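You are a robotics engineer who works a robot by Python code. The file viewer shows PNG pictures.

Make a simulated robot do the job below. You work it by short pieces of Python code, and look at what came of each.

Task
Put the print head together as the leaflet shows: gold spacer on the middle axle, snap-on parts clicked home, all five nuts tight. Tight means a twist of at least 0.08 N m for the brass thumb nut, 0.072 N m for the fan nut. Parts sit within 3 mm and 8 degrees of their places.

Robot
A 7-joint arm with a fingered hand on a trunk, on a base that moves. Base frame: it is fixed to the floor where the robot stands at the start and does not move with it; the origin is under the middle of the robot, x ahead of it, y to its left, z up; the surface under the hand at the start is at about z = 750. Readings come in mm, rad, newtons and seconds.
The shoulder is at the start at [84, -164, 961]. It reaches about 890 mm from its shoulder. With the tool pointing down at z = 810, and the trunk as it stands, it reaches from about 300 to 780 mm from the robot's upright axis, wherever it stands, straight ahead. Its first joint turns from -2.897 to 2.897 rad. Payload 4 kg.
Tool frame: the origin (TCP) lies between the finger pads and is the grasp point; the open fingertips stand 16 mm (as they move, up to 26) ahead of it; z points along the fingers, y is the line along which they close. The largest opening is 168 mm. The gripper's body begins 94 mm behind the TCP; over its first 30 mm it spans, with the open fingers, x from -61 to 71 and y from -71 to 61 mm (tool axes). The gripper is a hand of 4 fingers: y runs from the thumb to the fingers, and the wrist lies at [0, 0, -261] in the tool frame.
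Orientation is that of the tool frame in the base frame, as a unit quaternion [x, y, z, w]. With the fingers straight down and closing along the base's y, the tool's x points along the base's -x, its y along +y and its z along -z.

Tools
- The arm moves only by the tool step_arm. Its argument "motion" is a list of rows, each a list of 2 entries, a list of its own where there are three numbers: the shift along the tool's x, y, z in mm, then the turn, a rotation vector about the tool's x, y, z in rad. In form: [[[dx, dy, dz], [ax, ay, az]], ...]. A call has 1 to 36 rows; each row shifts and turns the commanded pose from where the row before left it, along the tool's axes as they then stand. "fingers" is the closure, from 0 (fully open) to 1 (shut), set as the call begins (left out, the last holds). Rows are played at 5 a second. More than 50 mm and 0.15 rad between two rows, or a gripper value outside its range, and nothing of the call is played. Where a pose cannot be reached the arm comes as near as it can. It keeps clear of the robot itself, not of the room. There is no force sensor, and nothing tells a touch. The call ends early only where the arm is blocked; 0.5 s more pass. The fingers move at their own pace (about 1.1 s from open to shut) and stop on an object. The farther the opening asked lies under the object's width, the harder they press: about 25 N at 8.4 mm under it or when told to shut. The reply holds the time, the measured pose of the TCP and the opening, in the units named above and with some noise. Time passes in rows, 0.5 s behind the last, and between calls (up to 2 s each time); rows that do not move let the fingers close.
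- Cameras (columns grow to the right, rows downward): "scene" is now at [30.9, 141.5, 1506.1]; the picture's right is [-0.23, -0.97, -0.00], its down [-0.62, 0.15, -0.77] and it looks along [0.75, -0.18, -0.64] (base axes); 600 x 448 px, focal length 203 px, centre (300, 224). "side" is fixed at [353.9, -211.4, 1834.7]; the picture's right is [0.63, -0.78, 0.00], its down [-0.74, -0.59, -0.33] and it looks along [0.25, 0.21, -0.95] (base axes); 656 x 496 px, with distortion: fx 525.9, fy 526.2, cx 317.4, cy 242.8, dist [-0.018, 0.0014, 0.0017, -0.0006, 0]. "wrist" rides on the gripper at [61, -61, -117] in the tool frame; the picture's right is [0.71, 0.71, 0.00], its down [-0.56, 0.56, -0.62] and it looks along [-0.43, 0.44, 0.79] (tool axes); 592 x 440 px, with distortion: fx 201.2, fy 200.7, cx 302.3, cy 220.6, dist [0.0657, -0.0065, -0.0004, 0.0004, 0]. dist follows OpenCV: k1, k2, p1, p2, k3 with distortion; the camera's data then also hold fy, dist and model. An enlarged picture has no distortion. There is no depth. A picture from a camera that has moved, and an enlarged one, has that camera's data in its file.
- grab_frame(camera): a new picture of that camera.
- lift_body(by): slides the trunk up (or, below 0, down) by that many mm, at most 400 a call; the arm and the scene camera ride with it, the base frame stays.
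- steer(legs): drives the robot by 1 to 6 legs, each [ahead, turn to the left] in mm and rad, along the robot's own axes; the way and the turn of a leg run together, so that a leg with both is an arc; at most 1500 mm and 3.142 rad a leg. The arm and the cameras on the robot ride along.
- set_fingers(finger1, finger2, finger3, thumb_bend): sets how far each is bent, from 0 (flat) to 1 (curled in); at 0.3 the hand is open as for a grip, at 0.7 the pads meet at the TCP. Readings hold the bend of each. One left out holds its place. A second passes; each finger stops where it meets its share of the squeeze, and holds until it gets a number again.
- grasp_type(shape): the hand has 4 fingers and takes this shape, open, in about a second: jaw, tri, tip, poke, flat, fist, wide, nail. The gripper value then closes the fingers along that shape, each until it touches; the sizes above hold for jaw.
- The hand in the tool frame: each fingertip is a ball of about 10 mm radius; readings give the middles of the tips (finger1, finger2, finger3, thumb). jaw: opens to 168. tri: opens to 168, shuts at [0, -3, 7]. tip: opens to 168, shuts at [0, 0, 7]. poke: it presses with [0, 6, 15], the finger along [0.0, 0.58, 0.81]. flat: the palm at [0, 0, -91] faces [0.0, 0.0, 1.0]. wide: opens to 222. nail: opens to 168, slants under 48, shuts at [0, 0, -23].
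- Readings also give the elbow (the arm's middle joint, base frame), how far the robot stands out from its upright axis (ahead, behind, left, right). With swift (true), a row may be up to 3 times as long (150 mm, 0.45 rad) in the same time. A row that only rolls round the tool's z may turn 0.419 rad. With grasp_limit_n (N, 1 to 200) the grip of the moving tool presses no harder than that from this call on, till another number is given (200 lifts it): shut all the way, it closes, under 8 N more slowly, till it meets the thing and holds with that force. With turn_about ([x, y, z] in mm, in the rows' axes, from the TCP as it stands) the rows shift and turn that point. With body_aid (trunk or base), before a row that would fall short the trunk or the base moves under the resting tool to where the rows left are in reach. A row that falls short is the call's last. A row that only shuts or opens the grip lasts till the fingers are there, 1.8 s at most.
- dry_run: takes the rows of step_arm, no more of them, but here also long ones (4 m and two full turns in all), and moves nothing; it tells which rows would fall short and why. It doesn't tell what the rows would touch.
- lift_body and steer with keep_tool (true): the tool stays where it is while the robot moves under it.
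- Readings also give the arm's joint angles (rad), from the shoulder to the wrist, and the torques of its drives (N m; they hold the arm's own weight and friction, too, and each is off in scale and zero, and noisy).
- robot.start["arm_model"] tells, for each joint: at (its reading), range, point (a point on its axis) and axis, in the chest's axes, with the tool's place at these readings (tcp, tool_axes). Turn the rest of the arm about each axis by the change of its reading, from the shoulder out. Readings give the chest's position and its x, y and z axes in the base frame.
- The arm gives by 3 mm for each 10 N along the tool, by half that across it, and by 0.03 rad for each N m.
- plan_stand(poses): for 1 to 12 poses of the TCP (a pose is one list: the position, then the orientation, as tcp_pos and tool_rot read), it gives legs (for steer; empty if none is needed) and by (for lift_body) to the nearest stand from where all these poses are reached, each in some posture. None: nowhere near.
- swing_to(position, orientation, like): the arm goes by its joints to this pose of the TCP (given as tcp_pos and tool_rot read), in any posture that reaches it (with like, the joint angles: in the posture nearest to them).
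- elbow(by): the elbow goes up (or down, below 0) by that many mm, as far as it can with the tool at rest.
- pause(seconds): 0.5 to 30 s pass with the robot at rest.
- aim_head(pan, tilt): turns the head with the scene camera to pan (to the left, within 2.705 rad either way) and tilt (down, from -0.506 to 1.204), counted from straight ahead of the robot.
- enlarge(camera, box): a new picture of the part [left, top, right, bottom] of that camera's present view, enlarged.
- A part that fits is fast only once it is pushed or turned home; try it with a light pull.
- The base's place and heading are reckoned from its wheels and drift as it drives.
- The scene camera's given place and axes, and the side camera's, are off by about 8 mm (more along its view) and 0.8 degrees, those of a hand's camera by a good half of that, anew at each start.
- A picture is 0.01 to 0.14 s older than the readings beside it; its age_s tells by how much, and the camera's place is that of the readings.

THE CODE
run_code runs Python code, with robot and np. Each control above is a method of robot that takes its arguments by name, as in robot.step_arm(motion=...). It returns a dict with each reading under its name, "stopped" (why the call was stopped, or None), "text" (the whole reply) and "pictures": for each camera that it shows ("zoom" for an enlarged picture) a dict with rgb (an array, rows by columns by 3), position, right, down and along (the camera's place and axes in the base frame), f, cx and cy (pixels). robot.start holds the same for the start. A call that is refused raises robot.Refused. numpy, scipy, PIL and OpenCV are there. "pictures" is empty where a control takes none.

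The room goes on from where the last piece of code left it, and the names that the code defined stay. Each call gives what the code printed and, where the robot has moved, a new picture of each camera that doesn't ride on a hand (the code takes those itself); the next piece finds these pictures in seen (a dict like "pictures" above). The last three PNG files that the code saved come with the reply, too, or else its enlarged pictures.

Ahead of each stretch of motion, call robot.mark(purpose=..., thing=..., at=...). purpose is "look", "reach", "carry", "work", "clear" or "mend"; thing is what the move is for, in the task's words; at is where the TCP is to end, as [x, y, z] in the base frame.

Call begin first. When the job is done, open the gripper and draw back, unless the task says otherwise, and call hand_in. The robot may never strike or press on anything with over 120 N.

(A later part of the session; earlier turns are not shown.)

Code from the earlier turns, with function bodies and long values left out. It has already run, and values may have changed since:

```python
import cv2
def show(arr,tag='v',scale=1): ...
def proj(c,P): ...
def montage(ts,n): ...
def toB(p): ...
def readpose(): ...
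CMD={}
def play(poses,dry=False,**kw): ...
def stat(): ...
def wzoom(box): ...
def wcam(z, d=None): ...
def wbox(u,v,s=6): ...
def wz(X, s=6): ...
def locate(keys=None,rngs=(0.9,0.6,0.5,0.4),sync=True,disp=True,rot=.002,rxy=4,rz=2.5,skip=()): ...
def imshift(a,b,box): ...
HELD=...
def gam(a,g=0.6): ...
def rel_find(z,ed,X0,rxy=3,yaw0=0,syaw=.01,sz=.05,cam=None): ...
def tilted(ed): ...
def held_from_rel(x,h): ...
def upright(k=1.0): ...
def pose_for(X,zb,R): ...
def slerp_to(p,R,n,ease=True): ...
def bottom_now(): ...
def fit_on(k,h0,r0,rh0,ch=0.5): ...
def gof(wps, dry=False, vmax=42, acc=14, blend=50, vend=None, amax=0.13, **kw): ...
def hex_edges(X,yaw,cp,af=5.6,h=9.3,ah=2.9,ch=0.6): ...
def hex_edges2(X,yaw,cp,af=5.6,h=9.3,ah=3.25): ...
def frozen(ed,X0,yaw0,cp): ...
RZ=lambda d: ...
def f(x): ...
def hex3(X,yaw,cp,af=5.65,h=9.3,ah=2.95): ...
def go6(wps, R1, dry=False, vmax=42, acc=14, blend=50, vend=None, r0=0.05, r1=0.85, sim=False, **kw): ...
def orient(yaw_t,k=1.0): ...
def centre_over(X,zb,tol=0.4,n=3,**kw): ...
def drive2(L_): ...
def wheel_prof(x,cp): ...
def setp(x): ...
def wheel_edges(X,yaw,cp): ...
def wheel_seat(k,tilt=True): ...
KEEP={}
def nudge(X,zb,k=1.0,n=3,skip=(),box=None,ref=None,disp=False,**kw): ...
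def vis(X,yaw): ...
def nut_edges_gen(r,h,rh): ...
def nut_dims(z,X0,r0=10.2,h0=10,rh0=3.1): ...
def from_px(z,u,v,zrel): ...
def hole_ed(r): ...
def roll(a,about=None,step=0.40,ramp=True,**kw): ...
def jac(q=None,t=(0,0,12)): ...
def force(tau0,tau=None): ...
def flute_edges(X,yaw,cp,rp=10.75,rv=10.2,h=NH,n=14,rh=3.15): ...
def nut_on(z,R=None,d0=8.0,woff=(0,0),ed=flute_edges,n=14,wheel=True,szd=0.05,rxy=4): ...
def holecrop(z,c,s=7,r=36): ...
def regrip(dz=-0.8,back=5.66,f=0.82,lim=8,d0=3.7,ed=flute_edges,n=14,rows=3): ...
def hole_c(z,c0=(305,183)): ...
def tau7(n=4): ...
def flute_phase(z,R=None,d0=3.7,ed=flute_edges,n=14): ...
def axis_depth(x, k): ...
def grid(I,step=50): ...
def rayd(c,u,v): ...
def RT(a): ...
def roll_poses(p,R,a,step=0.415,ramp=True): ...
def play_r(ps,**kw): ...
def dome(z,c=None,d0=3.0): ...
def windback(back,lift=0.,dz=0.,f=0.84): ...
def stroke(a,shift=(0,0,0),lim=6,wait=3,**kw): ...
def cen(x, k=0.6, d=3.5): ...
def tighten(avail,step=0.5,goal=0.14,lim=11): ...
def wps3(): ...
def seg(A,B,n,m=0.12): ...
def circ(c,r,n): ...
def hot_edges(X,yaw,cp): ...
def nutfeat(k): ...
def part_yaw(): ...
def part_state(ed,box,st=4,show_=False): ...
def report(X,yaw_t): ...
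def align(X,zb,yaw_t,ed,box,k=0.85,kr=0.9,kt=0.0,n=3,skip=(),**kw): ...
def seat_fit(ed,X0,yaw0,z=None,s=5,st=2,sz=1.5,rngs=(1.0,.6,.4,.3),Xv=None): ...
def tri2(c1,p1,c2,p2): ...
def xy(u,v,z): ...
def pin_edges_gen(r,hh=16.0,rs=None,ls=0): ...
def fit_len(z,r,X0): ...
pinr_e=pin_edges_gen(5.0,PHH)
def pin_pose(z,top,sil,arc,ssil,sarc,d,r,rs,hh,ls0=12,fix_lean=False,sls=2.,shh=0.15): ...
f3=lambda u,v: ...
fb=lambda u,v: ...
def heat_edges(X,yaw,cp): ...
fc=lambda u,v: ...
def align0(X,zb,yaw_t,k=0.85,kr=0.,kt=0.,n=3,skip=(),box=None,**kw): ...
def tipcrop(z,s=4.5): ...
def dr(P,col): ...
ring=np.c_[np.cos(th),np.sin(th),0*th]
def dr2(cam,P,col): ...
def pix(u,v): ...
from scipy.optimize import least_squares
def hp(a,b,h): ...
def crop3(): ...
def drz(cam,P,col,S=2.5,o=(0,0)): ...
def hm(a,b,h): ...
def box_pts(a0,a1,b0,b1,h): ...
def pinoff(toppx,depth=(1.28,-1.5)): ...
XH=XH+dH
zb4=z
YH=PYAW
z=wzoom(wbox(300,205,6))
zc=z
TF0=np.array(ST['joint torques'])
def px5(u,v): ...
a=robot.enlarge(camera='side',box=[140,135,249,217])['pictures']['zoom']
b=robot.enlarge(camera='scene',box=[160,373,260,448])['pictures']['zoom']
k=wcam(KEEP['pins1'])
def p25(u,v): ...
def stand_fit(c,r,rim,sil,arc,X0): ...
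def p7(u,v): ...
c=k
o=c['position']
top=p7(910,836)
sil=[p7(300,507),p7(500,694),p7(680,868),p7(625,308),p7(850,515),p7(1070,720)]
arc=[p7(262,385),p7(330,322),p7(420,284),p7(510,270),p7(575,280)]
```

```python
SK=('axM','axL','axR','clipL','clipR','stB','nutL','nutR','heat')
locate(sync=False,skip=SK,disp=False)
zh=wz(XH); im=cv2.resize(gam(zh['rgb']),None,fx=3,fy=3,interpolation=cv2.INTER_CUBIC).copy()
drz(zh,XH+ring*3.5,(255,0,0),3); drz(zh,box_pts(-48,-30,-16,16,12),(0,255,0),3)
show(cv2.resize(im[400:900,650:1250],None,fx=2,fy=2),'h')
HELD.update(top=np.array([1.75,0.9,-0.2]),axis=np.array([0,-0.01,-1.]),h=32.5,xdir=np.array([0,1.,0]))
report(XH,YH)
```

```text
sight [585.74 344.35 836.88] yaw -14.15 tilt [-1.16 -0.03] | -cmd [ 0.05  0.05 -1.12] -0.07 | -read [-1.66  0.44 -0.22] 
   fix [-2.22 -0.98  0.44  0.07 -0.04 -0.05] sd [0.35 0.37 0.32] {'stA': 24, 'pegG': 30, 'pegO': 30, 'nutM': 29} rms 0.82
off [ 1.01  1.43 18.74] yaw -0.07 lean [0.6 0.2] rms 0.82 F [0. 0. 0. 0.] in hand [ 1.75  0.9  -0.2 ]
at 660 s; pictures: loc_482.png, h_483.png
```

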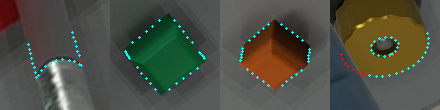

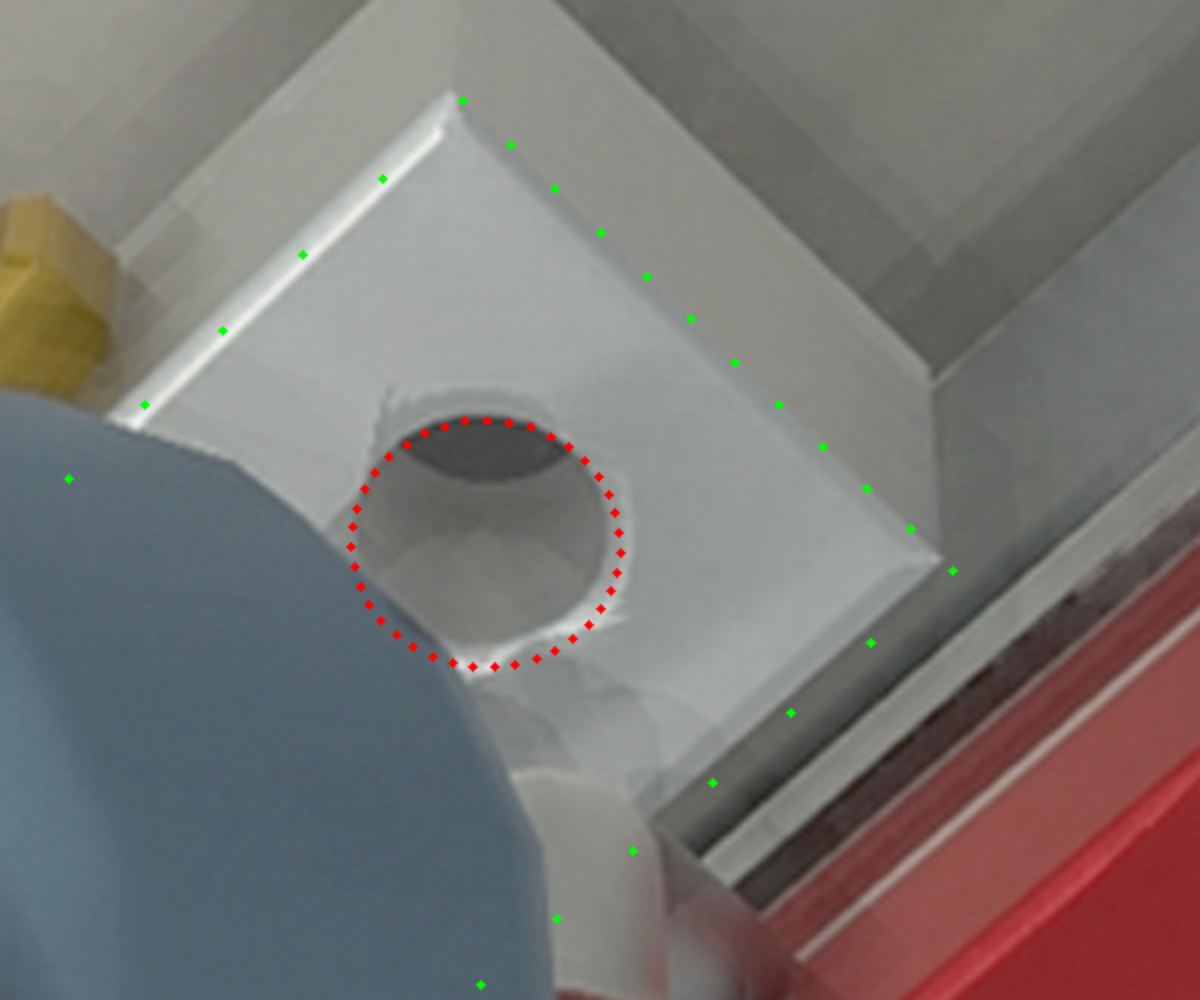

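```python
XH=XH+0.22*np.array([np.cos(np.radians(121)),np.sin(np.radians(121)),0])
def tipview():
    zh=wz(XH); im=cv2.resize(gam(zh['rgb']),None,fx=3,fy=3,interpolation=cv2.INTER_CUBIC).copy(); raw_=im.copy()
    for P,col in ((XH+ring*3.5,(255,0,0)),(bottom_now()+ring*2.9+[0,0,.4],(0,255,0))):
        for u,v in proj(zh,P): cv2.circle(im,(int((u+.5)*3),int((v+.5)*3)),1,col,-1)
    return cv2.resize(np.hstack([raw_[400:850,700:1150],im[400:850,700:1150]]),None,fx=2,fy=2)
z=align0(XH,XH[2]+3.5,YH,k=0.9,n=5,skip=SK)
print(imshift(zc,z,(270,170,370,295))); show(tipview(),'h')
```

```text
off [-0.19 -0.65  4.85] yaw -0.12 lean [0.7 0.2] rms 0.71 F [-0.06  0.18  0.05  0.03] in hand [ 1.75  0.9  -0.2 ]
(array([-12.27, -14.97], dtype=float32), 0.687022864818573)
at 661 s; pictures: scene, side, loc_484.png, h_485.png
```

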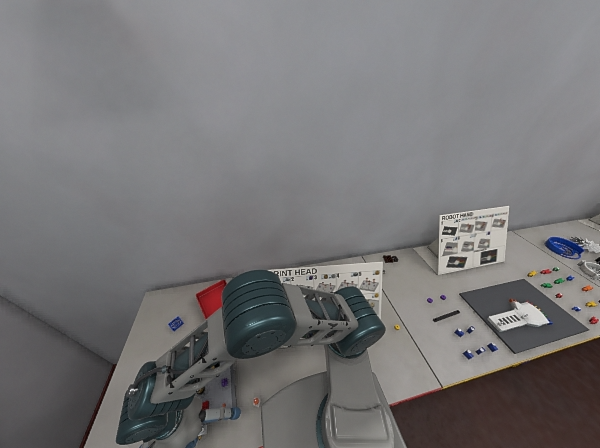

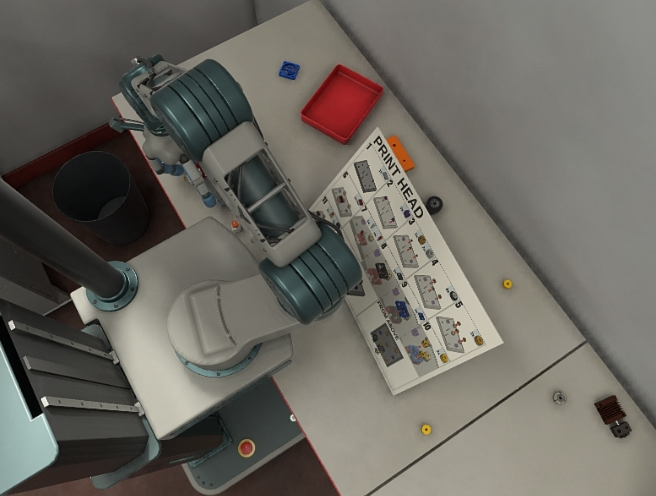

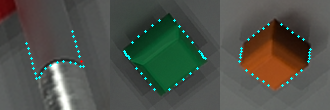

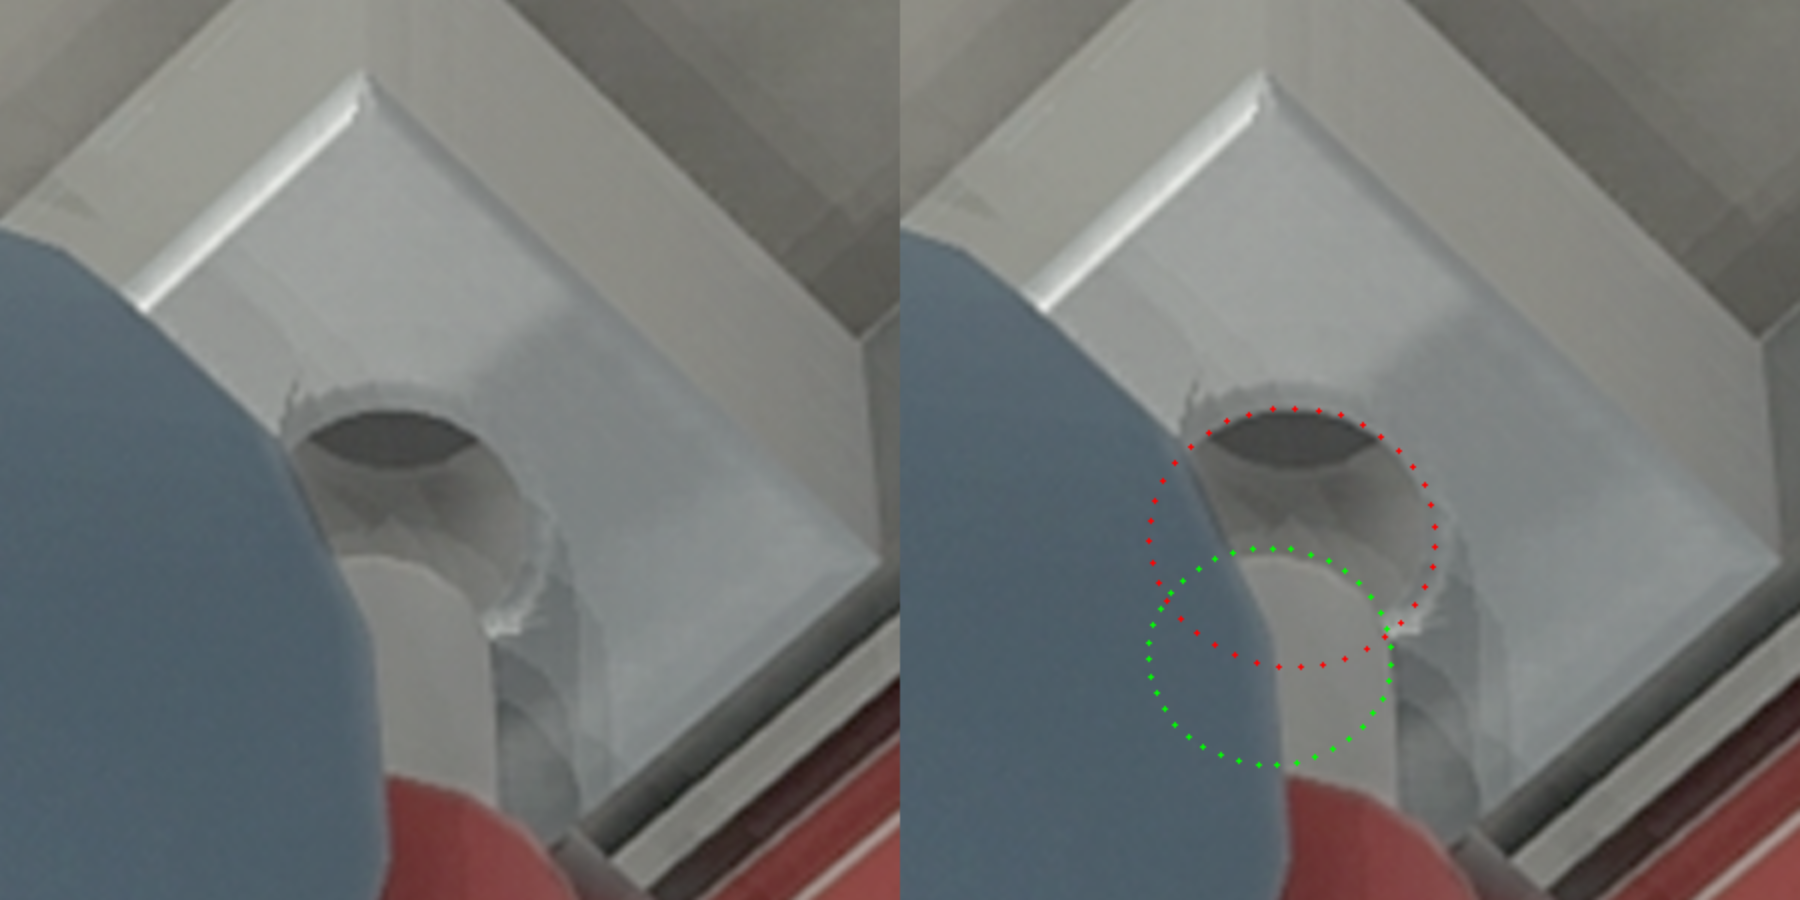

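```python
zc=z
z=align0(XH,XH[2]+0.3,YH,k=0.8,n=3,skip=SK)
print(imshift(zc,z,(280,180,355,262))); show(tipview(),'h')
```

```text
off [-0.38 -2.56 -2.83] yaw 0.06 lean [0.7 0.1] rms 0.62 F [-0.3  -0.09  0.06  0.03] in hand [ 1.75  0.9  -0.2 ]
(array([0.31, 0.13], dtype=float32), 0.939401388168335)
at 662 s; pictures: scene, side, loc_486.png, h_487.png
```

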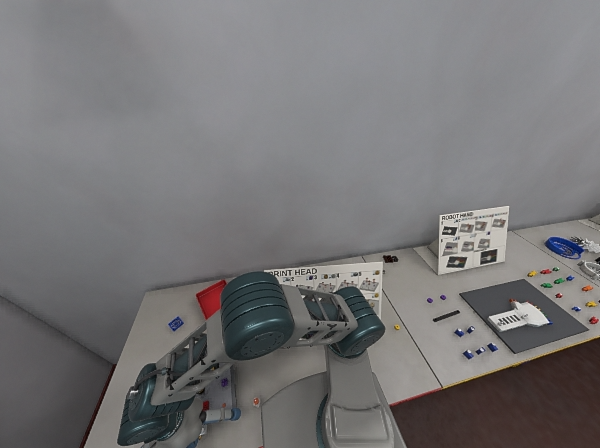

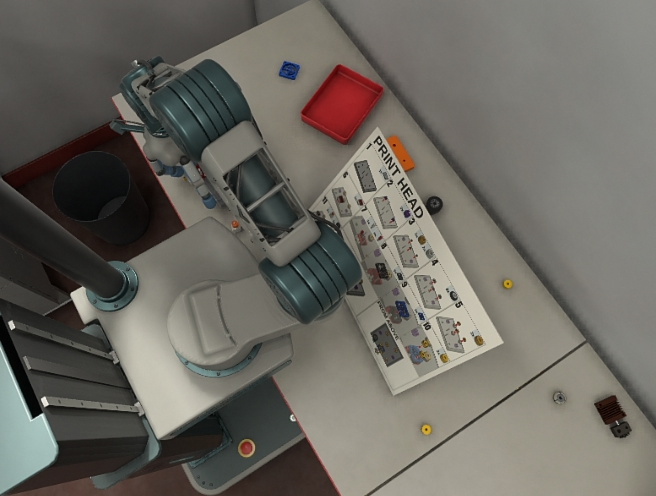

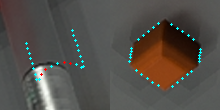

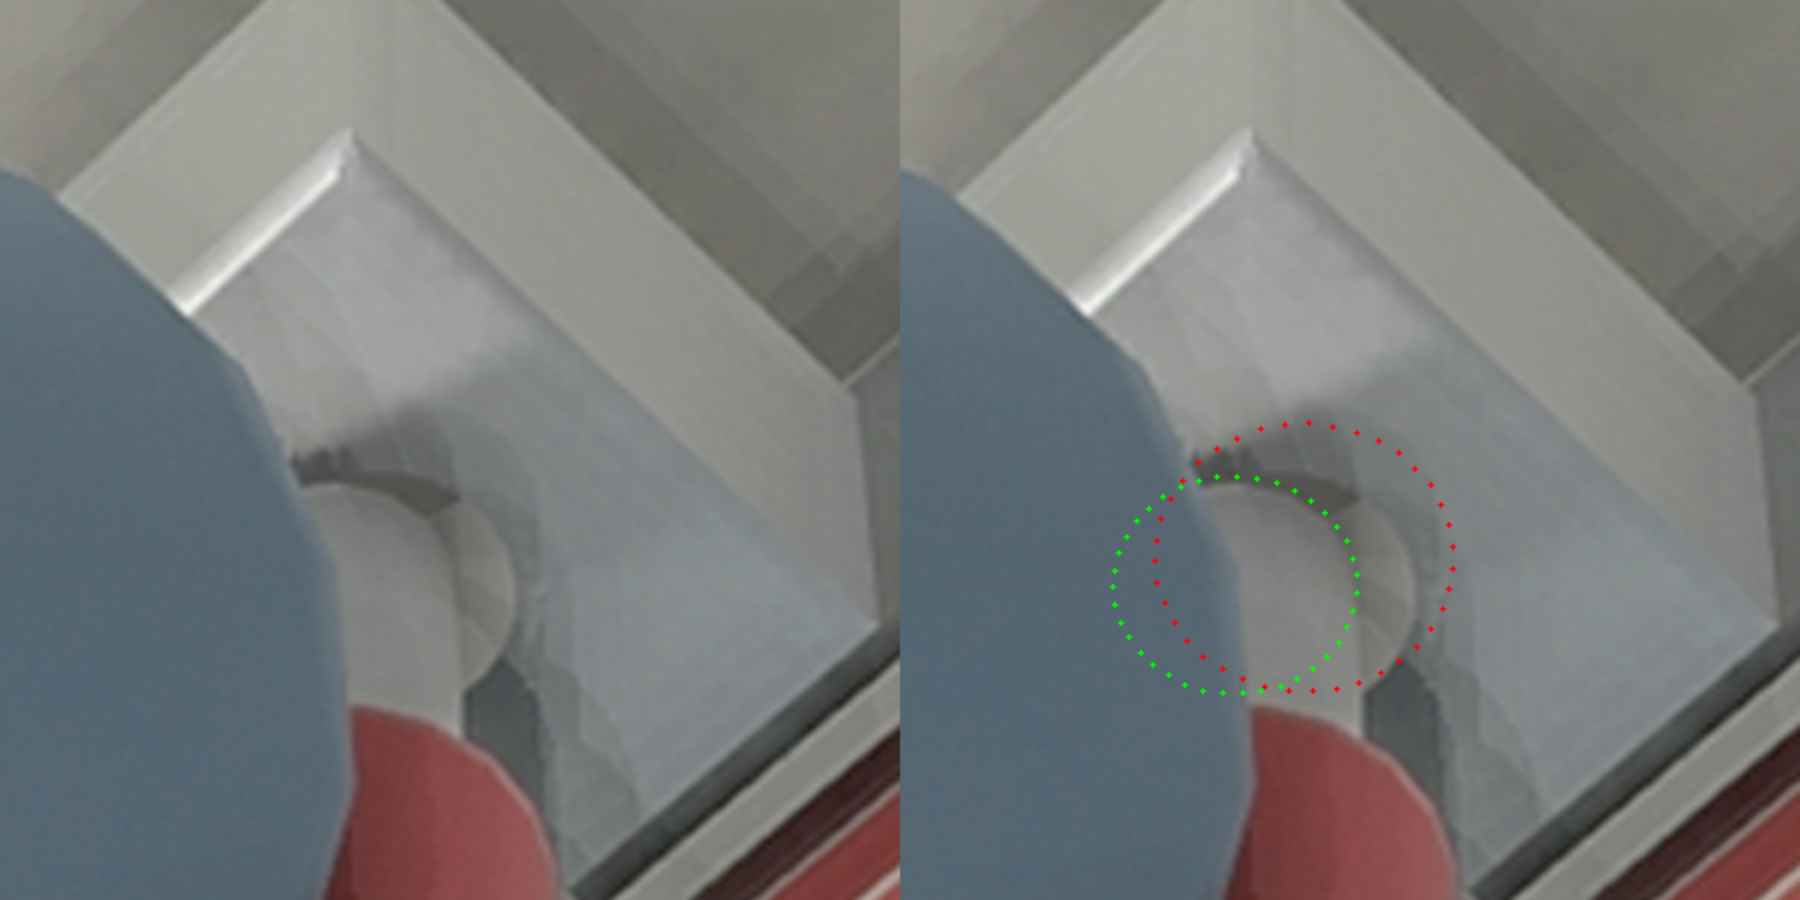

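```python
def vmove(right,away,dn,n=3):
    R=CMD['R']; d=R@(right*np.array([.707,.707,0])+away*np.array([-.707,.707,0])); d[2]=0; p=CMD['p'].copy()
    aa=np.minimum(1,np.arange(1,n+1)/max(1,n-1)); bb=np.arange(1,n+1)/n
    play([(p+d*s-[0,0,dn*t],R) for s,t in zip(aa,bb)]); stat(); print('F',force(TF0).round(2),readpose()[0])
def crop6():
    z=wzoom(wbox(305,190,6)); return z,cv2.resize(gam(z['rgb'])[110:290,215:395],None,fx=6,fy=6,interpolation=cv2.INTER_CUBIC)
print(readpose()[0]); z0,i0=crop6()
vmove(1.1,0,0,2)
z,i1=crop6(); show(np.hstack([i0[:,100:1000],i1[:,100:1000]]),'h')
```

```text
[585.31 342.43 818.49]
t 662.6 read-cmd [ 0.95 -0.62  0.16] [-0.13  1.15  0.02] cmd [585.55 343.55 818.43] -14.1 w 4.9 tips [0.0, 13.6, 6.5] [0.1, -10.0, 7.6] 
 q [0.229, -1.943, 0.744, 1.672, -0.03, 0.73, 1.641] tau [-0.71, 0.15, -13.82, -4.77, -0.16, 0.07, 0.0] chest z 1103.1
F [-0.03  0.19 -0.7  -0.01] [586.5  342.93 818.59]
at 663 s; pictures: scene, side, h_488.png
```

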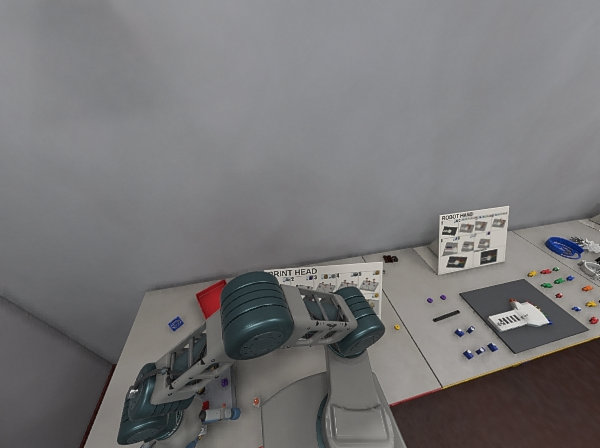

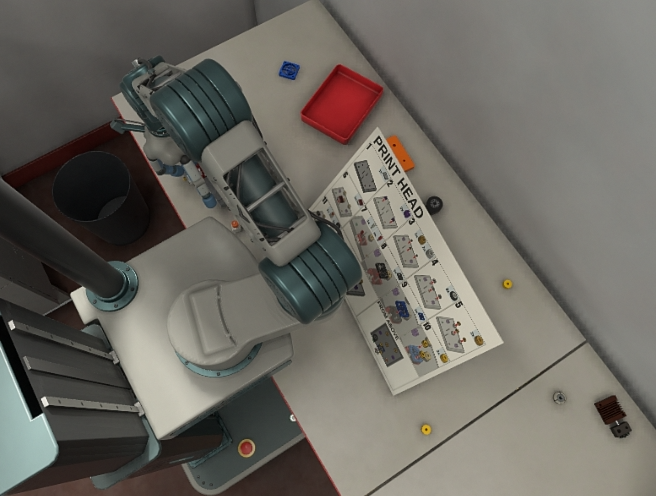

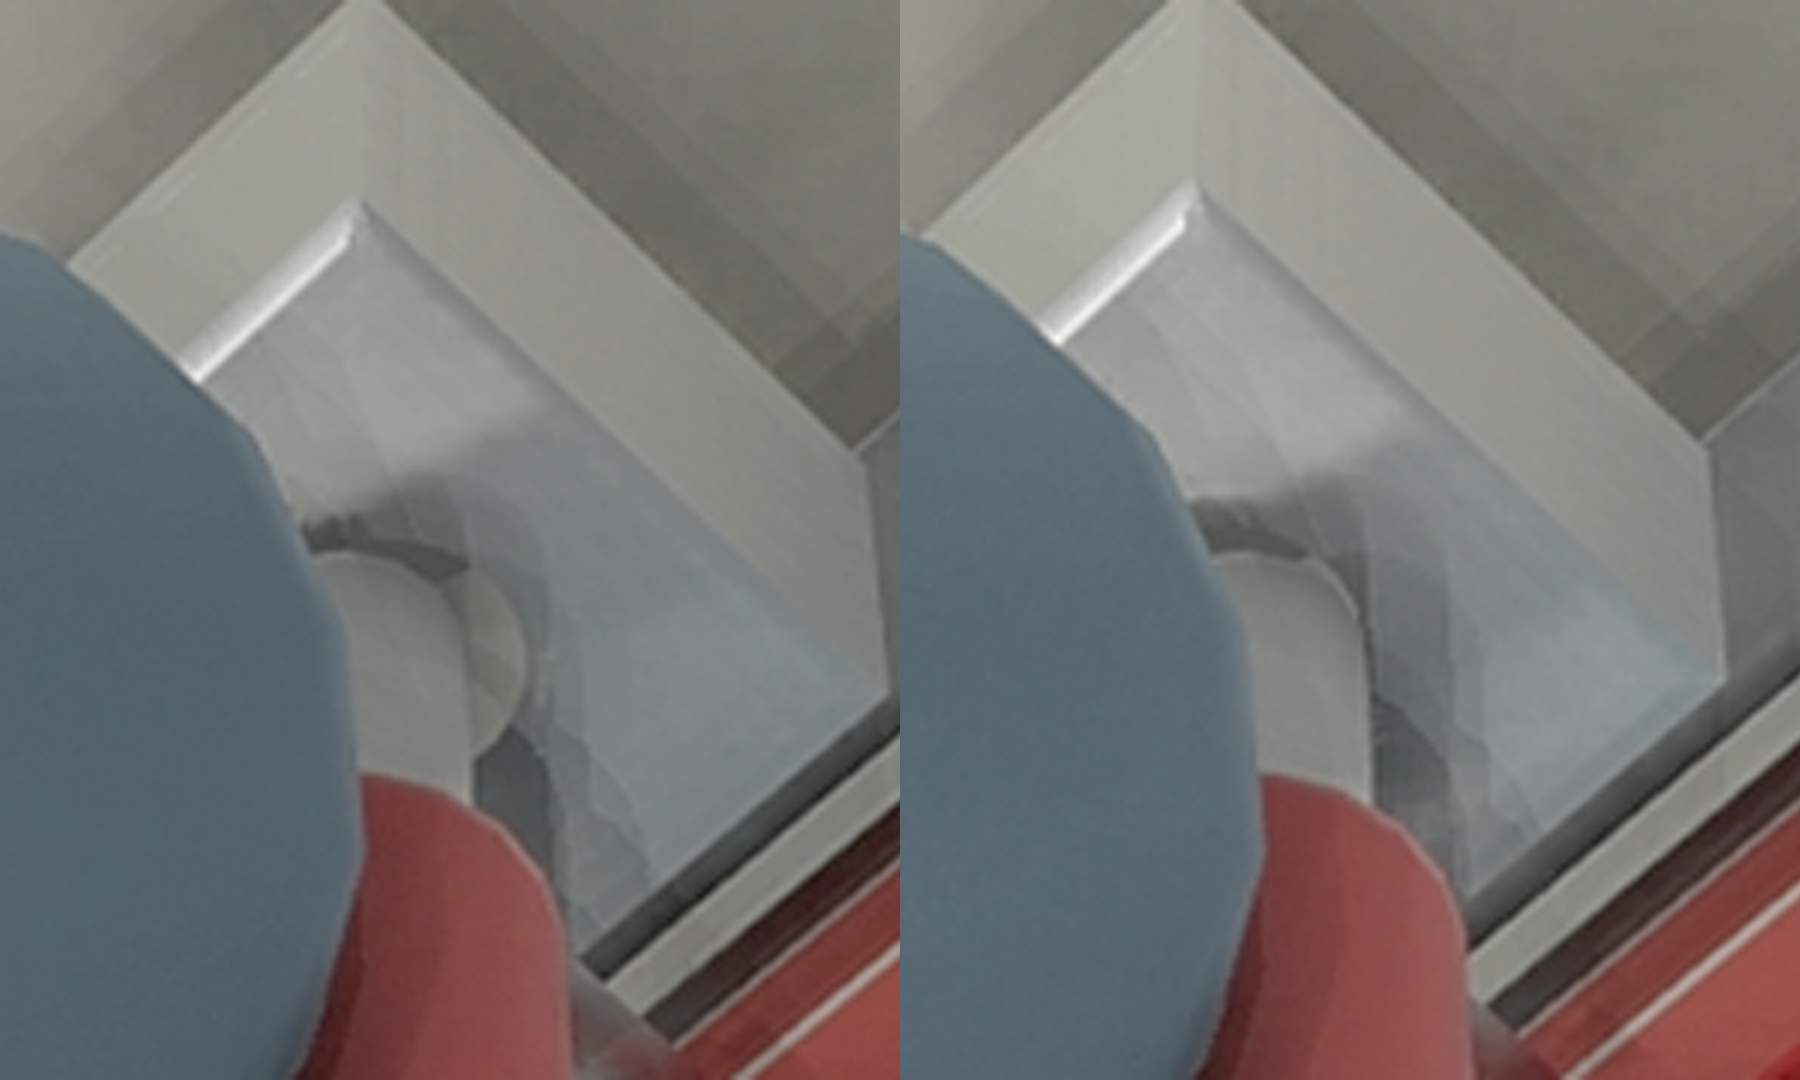

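```python
i0=i1
vmove(-0.25,0,3.5,3)
z,i1=crop6(); show(np.hstack([i0[:,100:1000],i1[:,100:1000]]),'h')
```

```text
t 663.6 read-cmd [0.16 1.01 0.76] [-0.13  1.15  0.02] cmd [585.34 343.42 814.93] -14.1 w 4.9 tips [0.0, 13.6, 6.5] [0.1, -10.0, 7.6] 
 q [0.227, -1.943, 0.752, 1.672, -0.028, 0.723, 1.644] tau [-0.53, 0.14, -13.8, -4.8, -0.1, -0.07, 0.01] chest z 1103.1
F [-0.27 -0.19 -0.18 -0.  ] [585.5  344.43 815.69]
at 664 s; pictures: scene, side, h_489.png
```

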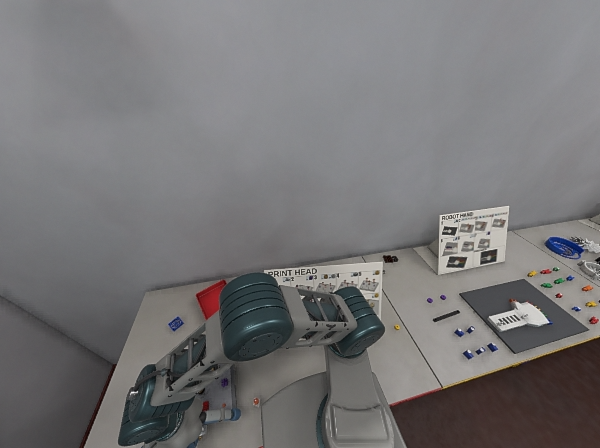

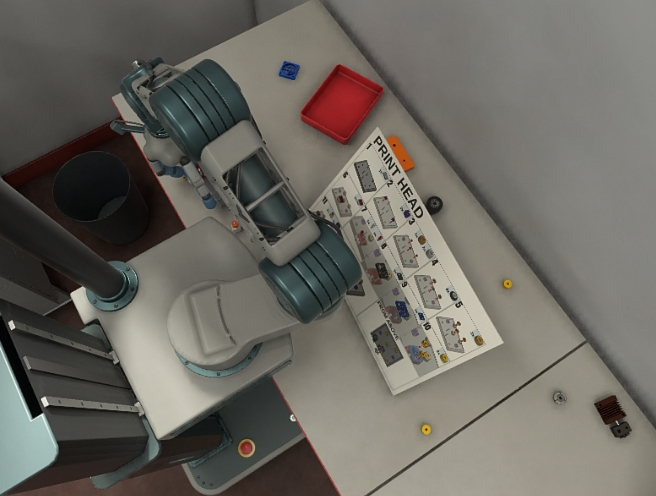

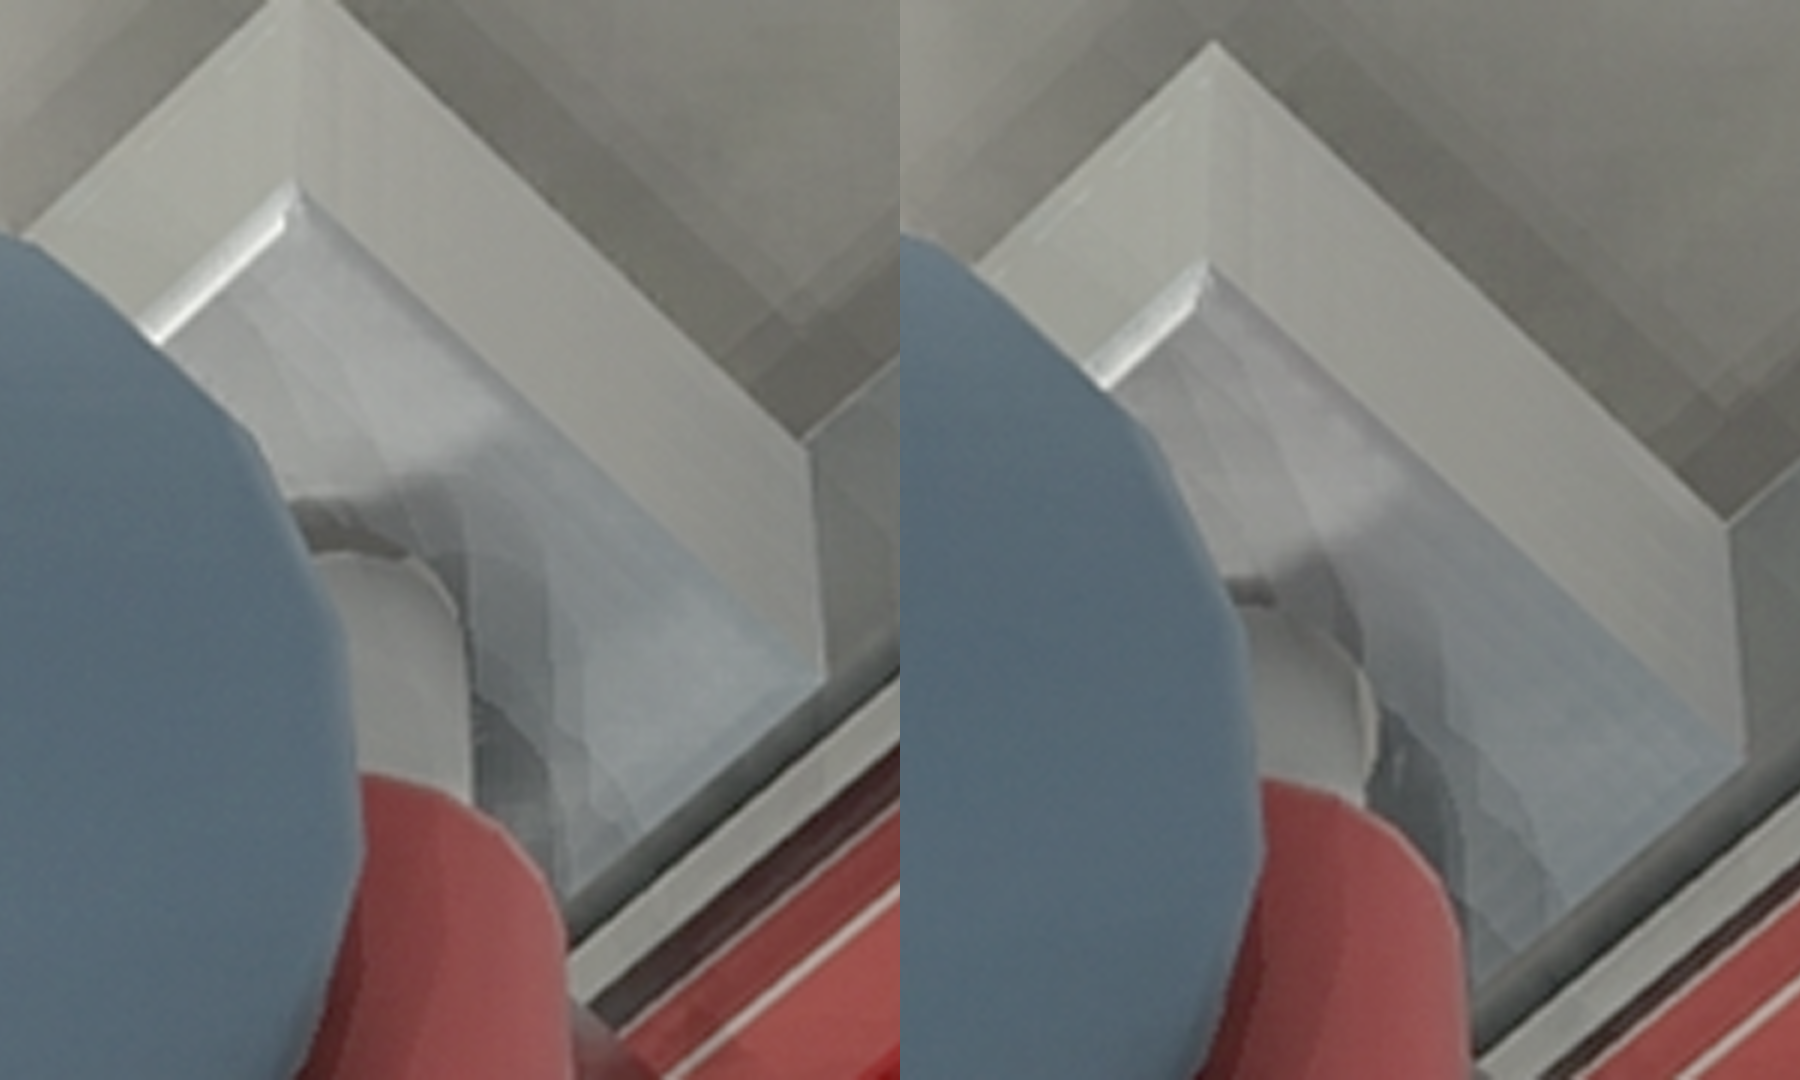

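```python
i0=i1
vmove(0.1,0.2,7.5,5)
z,i1=crop6(); show(np.hstack([i0[:,100:1000],i1[:,100:1000]]),'h')
z=wzoom(wbox(300,210,6)); print(imshift(zc,z,(280,180,355,262))); show(gam(z['rgb']),'a')
```

```text
t 665.0 read-cmd [ 1.08 -0.56  0.96] [-0.13  1.15  0.02] cmd [585.53 343.3  807.43] -14.1 w 4.9 tips [0.0, 13.6, 6.5] [0.1, -10.0, 7.6] 
 q [0.229, -1.941, 0.764, 1.676, -0.028, 0.705, 1.639] tau [0.11, 0.2, -13.87, -4.39, -0.06, -0.04, 0.01] chest z 1103.1
F [-0.43  0.28 -0.05  0.  ] [586.61 342.74 808.39]
(array([0.17, 0.06], dtype=float32), 0.8864284753799438)
at 665 s; pictures: scene, side, h_490.png, a_491.png
```

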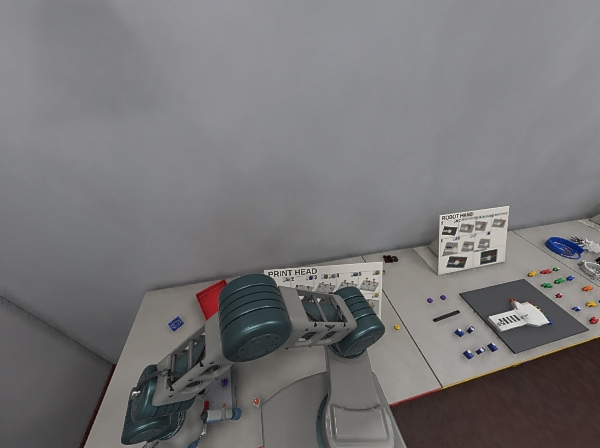

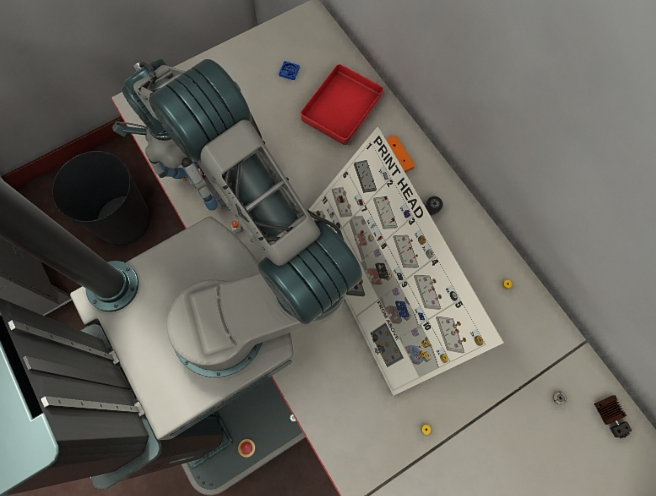

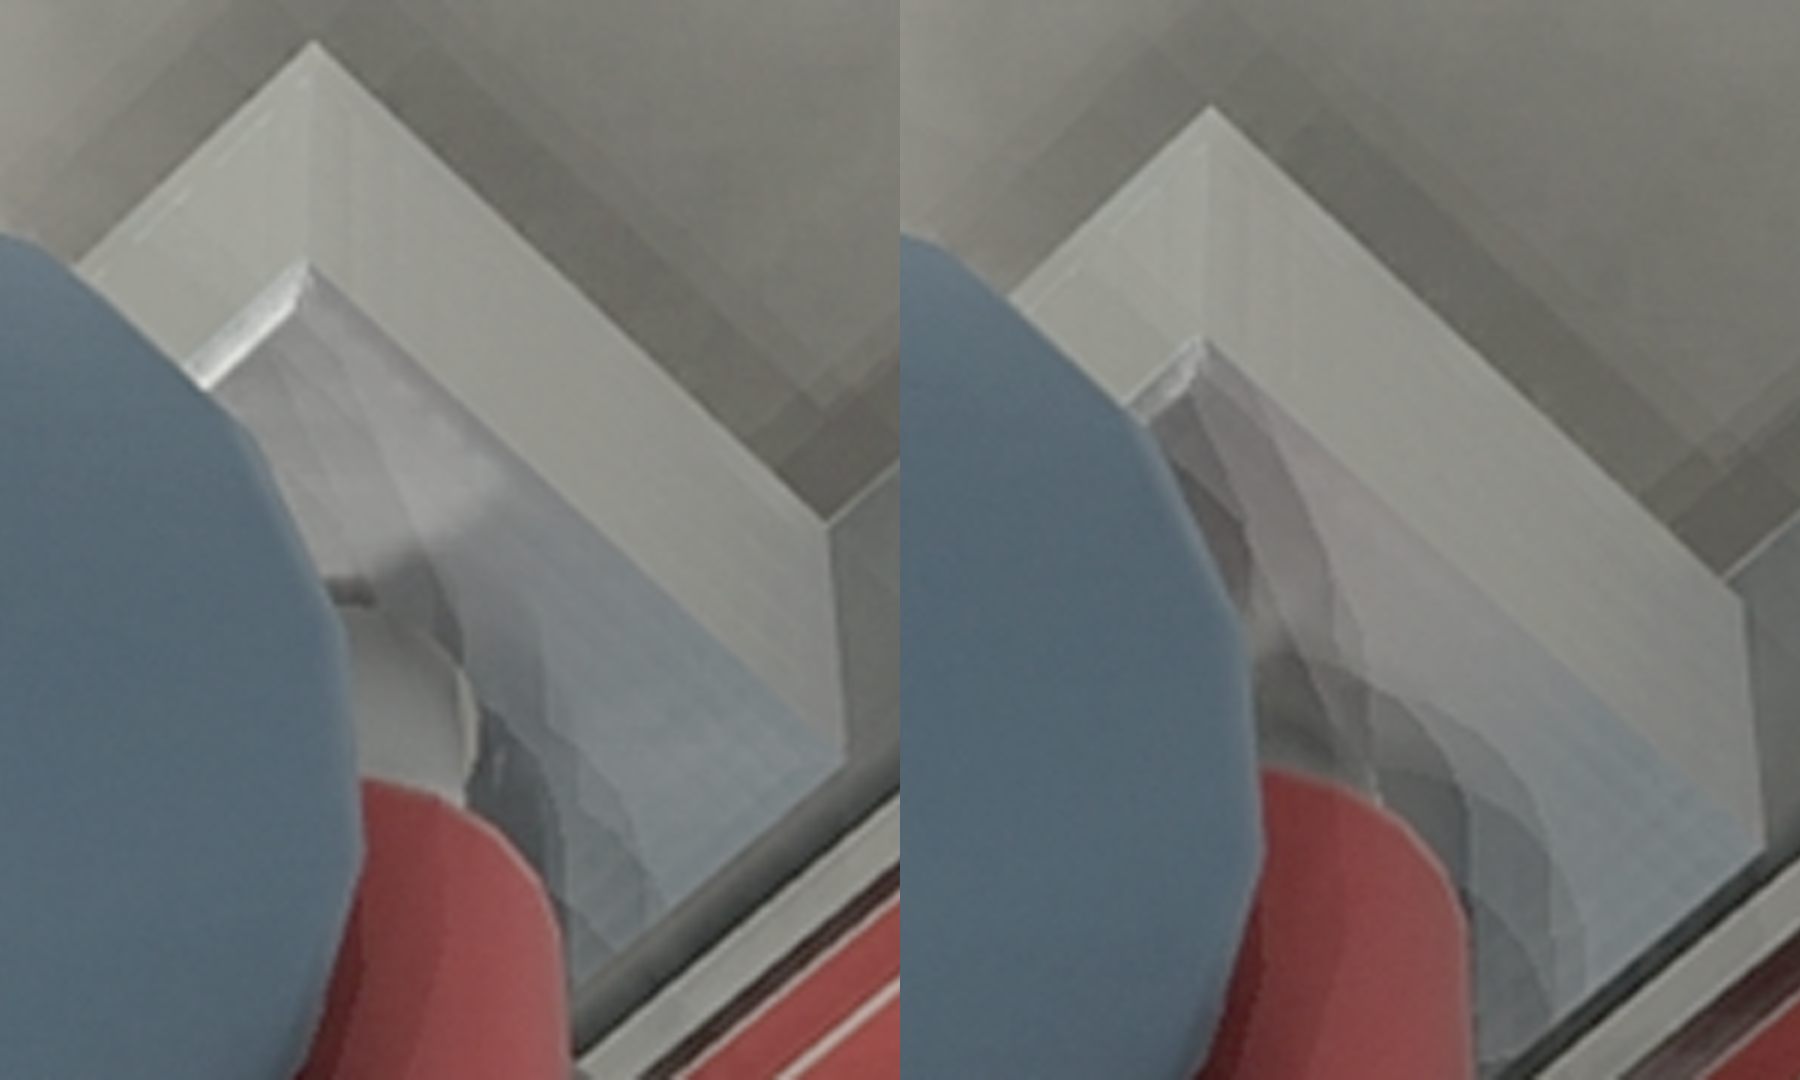

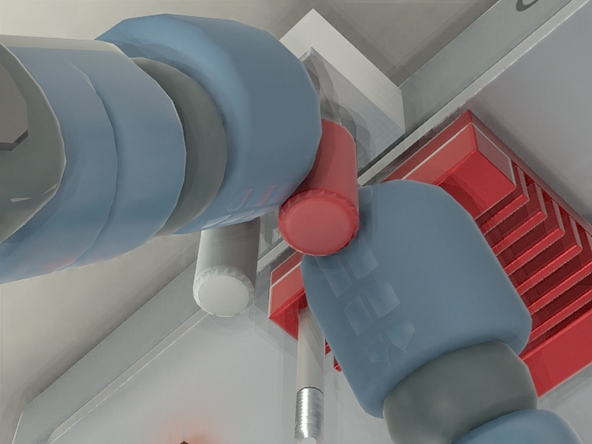

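```python
i0=i1
robot.mark(purpose='work',thing='red pin',at=list(toB(CMD['p']-[0,0,2.3])))
vmove(0,-0.6,2.3,2)
z,i1=crop6(); show(np.hstack([i0[:,100:1000],i1[:,100:1000]]),'h')
z=wzoom(wbox(300,210,6)); print(imshift(zc,z,(280,180,355,262))); show(gam(z['rgb']),'a')
```

```text
t 665.7 read-cmd [ 2.19 -1.48  1.26] [0.12 1.2  0.02] cmd [585.22 343.82 805.13] -14.1 w 5.2 tips [0.5, 13.9, 6.1] [0.1, -10.0, 7.6] 
 q [0.225, -1.941, 0.771, 1.676, -0.028, 0.7, 1.641] tau [-0.52, 0.3, -13.12, -4.29, 0.2, -0.07, 0.07] chest z 1103.1
F [-0.96 -0.02  1.75  0.06] [587.41 342.34 806.39]
(array([-1.31, -0.13], dtype=float32), 0.8217697739601135)
at 666 s; pictures: scene, side, h_492.png, a_493.png
```

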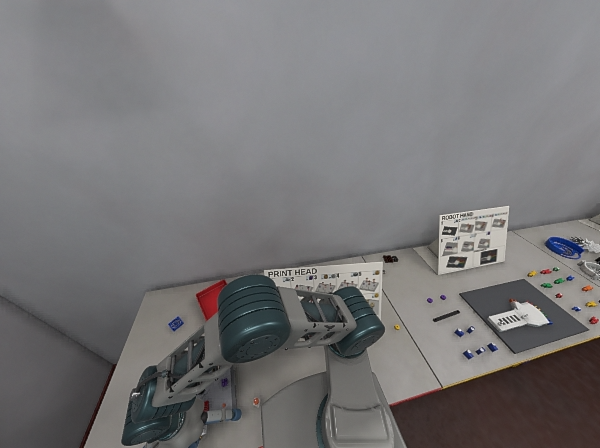

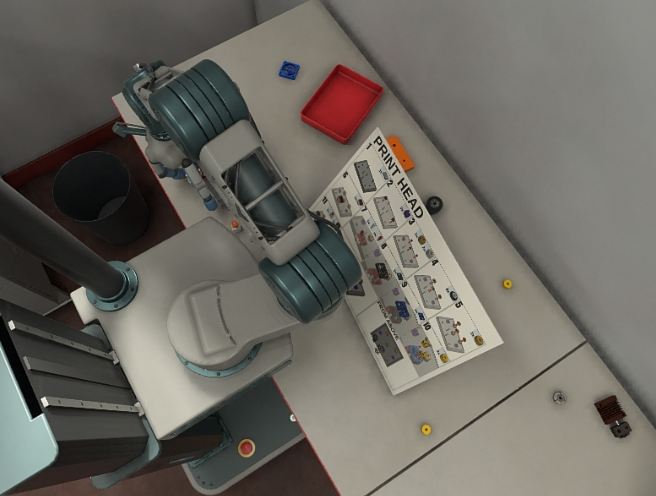

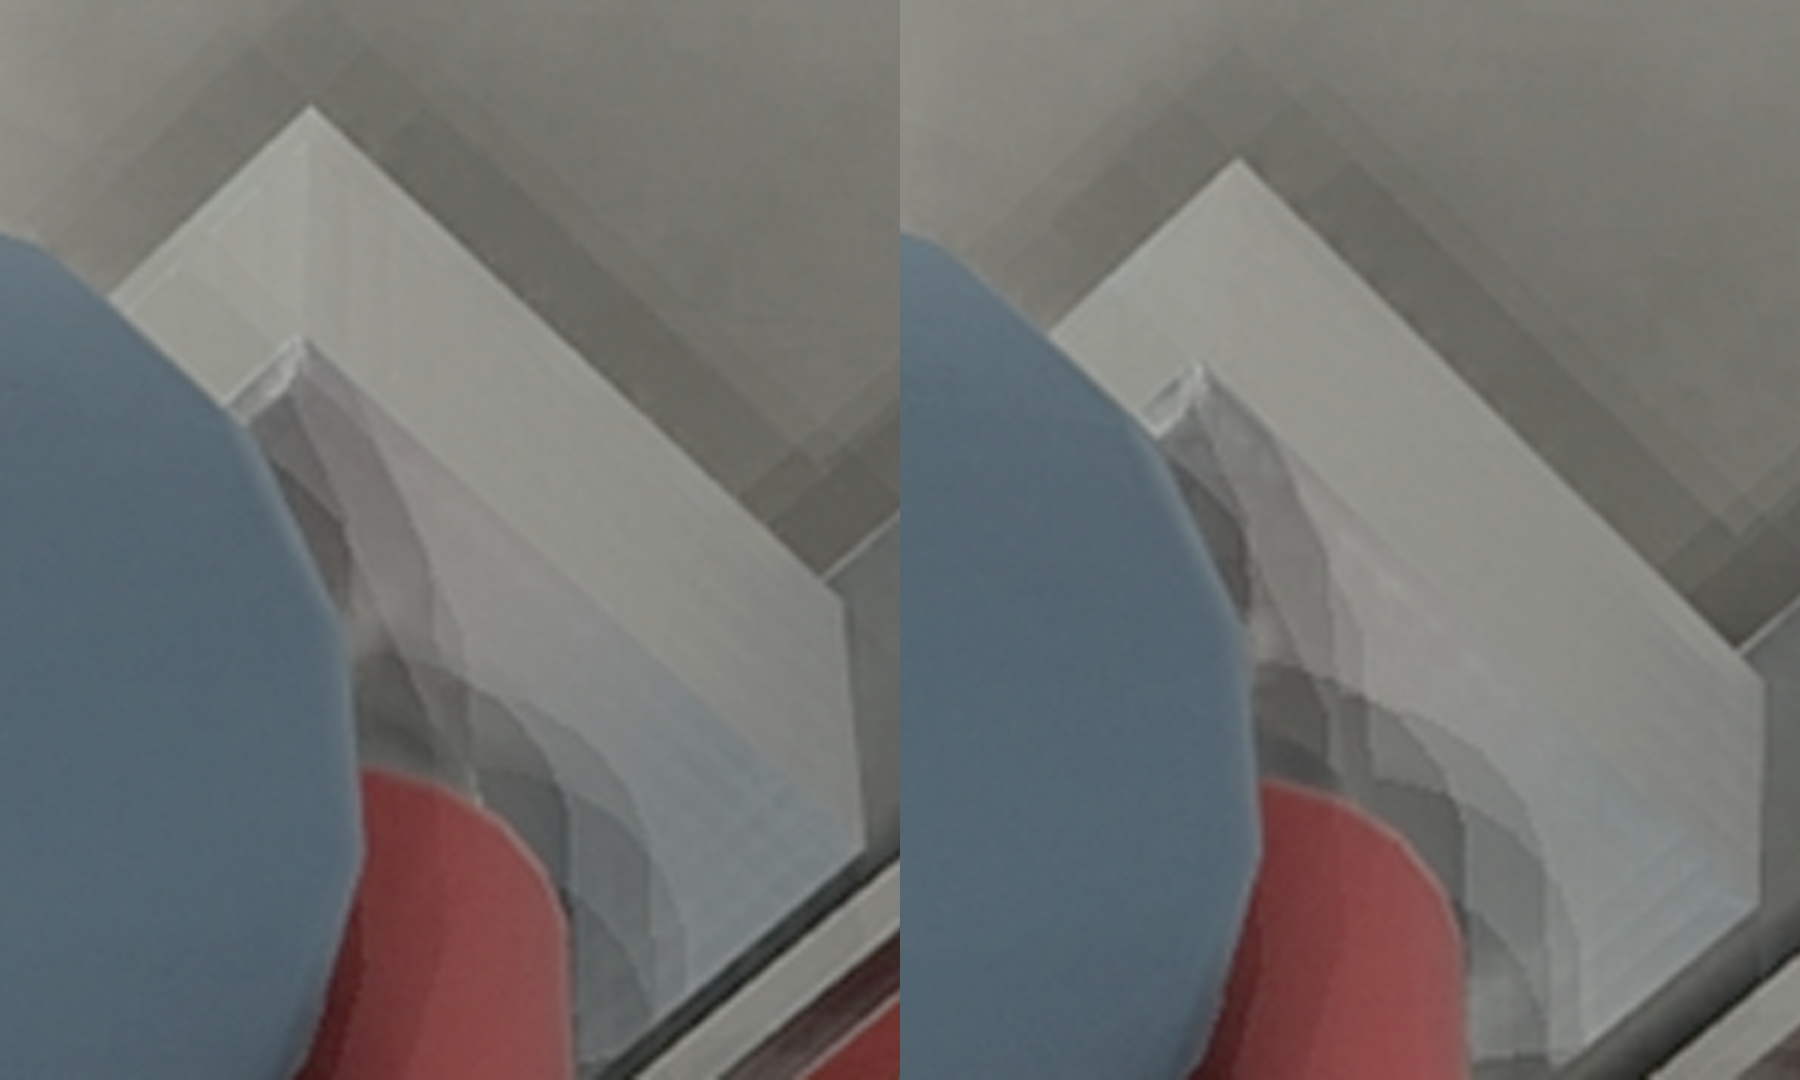

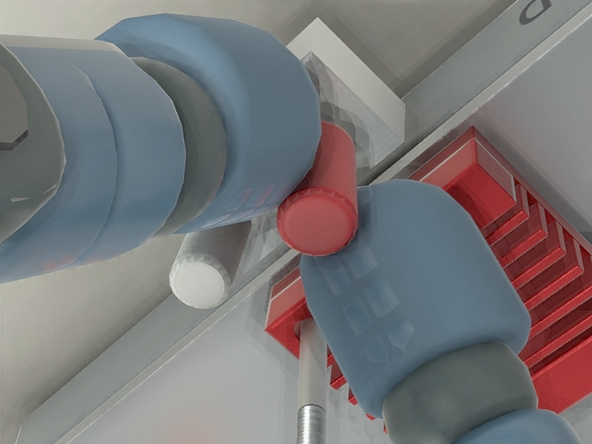

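```python
i0=i1
vmove(-0.3,-0.5,2.6,3)
z,i1=crop6(); show(np.hstack([i0[:,100:1000],i1[:,100:1000]]),'h')
z=wzoom(wbox(300,210,6)); print(imshift(zc,z,(280,180,355,262))); show(gam(z['rgb']),'a')
```

```text
t 666.6 read-cmd [ 0.7  -0.15  1.66] [0.12 1.2  0.02] cmd [584.71 344.09 802.53] -14.1 w 5.3 tips [0.5, 13.9, 6.1] [0.1, -10.0, 7.6] 
 q [0.222, -1.941, 0.775, 1.674, -0.028, 0.696, 1.644] tau [-0.68, 0.0, -12.03, -3.84, 0.1, -0.17, 0.06] chest z 1103.1
F [-0.59 -0.44  4.63  0.05] [585.41 343.94 804.19]
(array([-3.19,  0.64], dtype=float32), 0.8149088621139526)
at 667 s; pictures: scene, side, h_494.png, a_495.png
```

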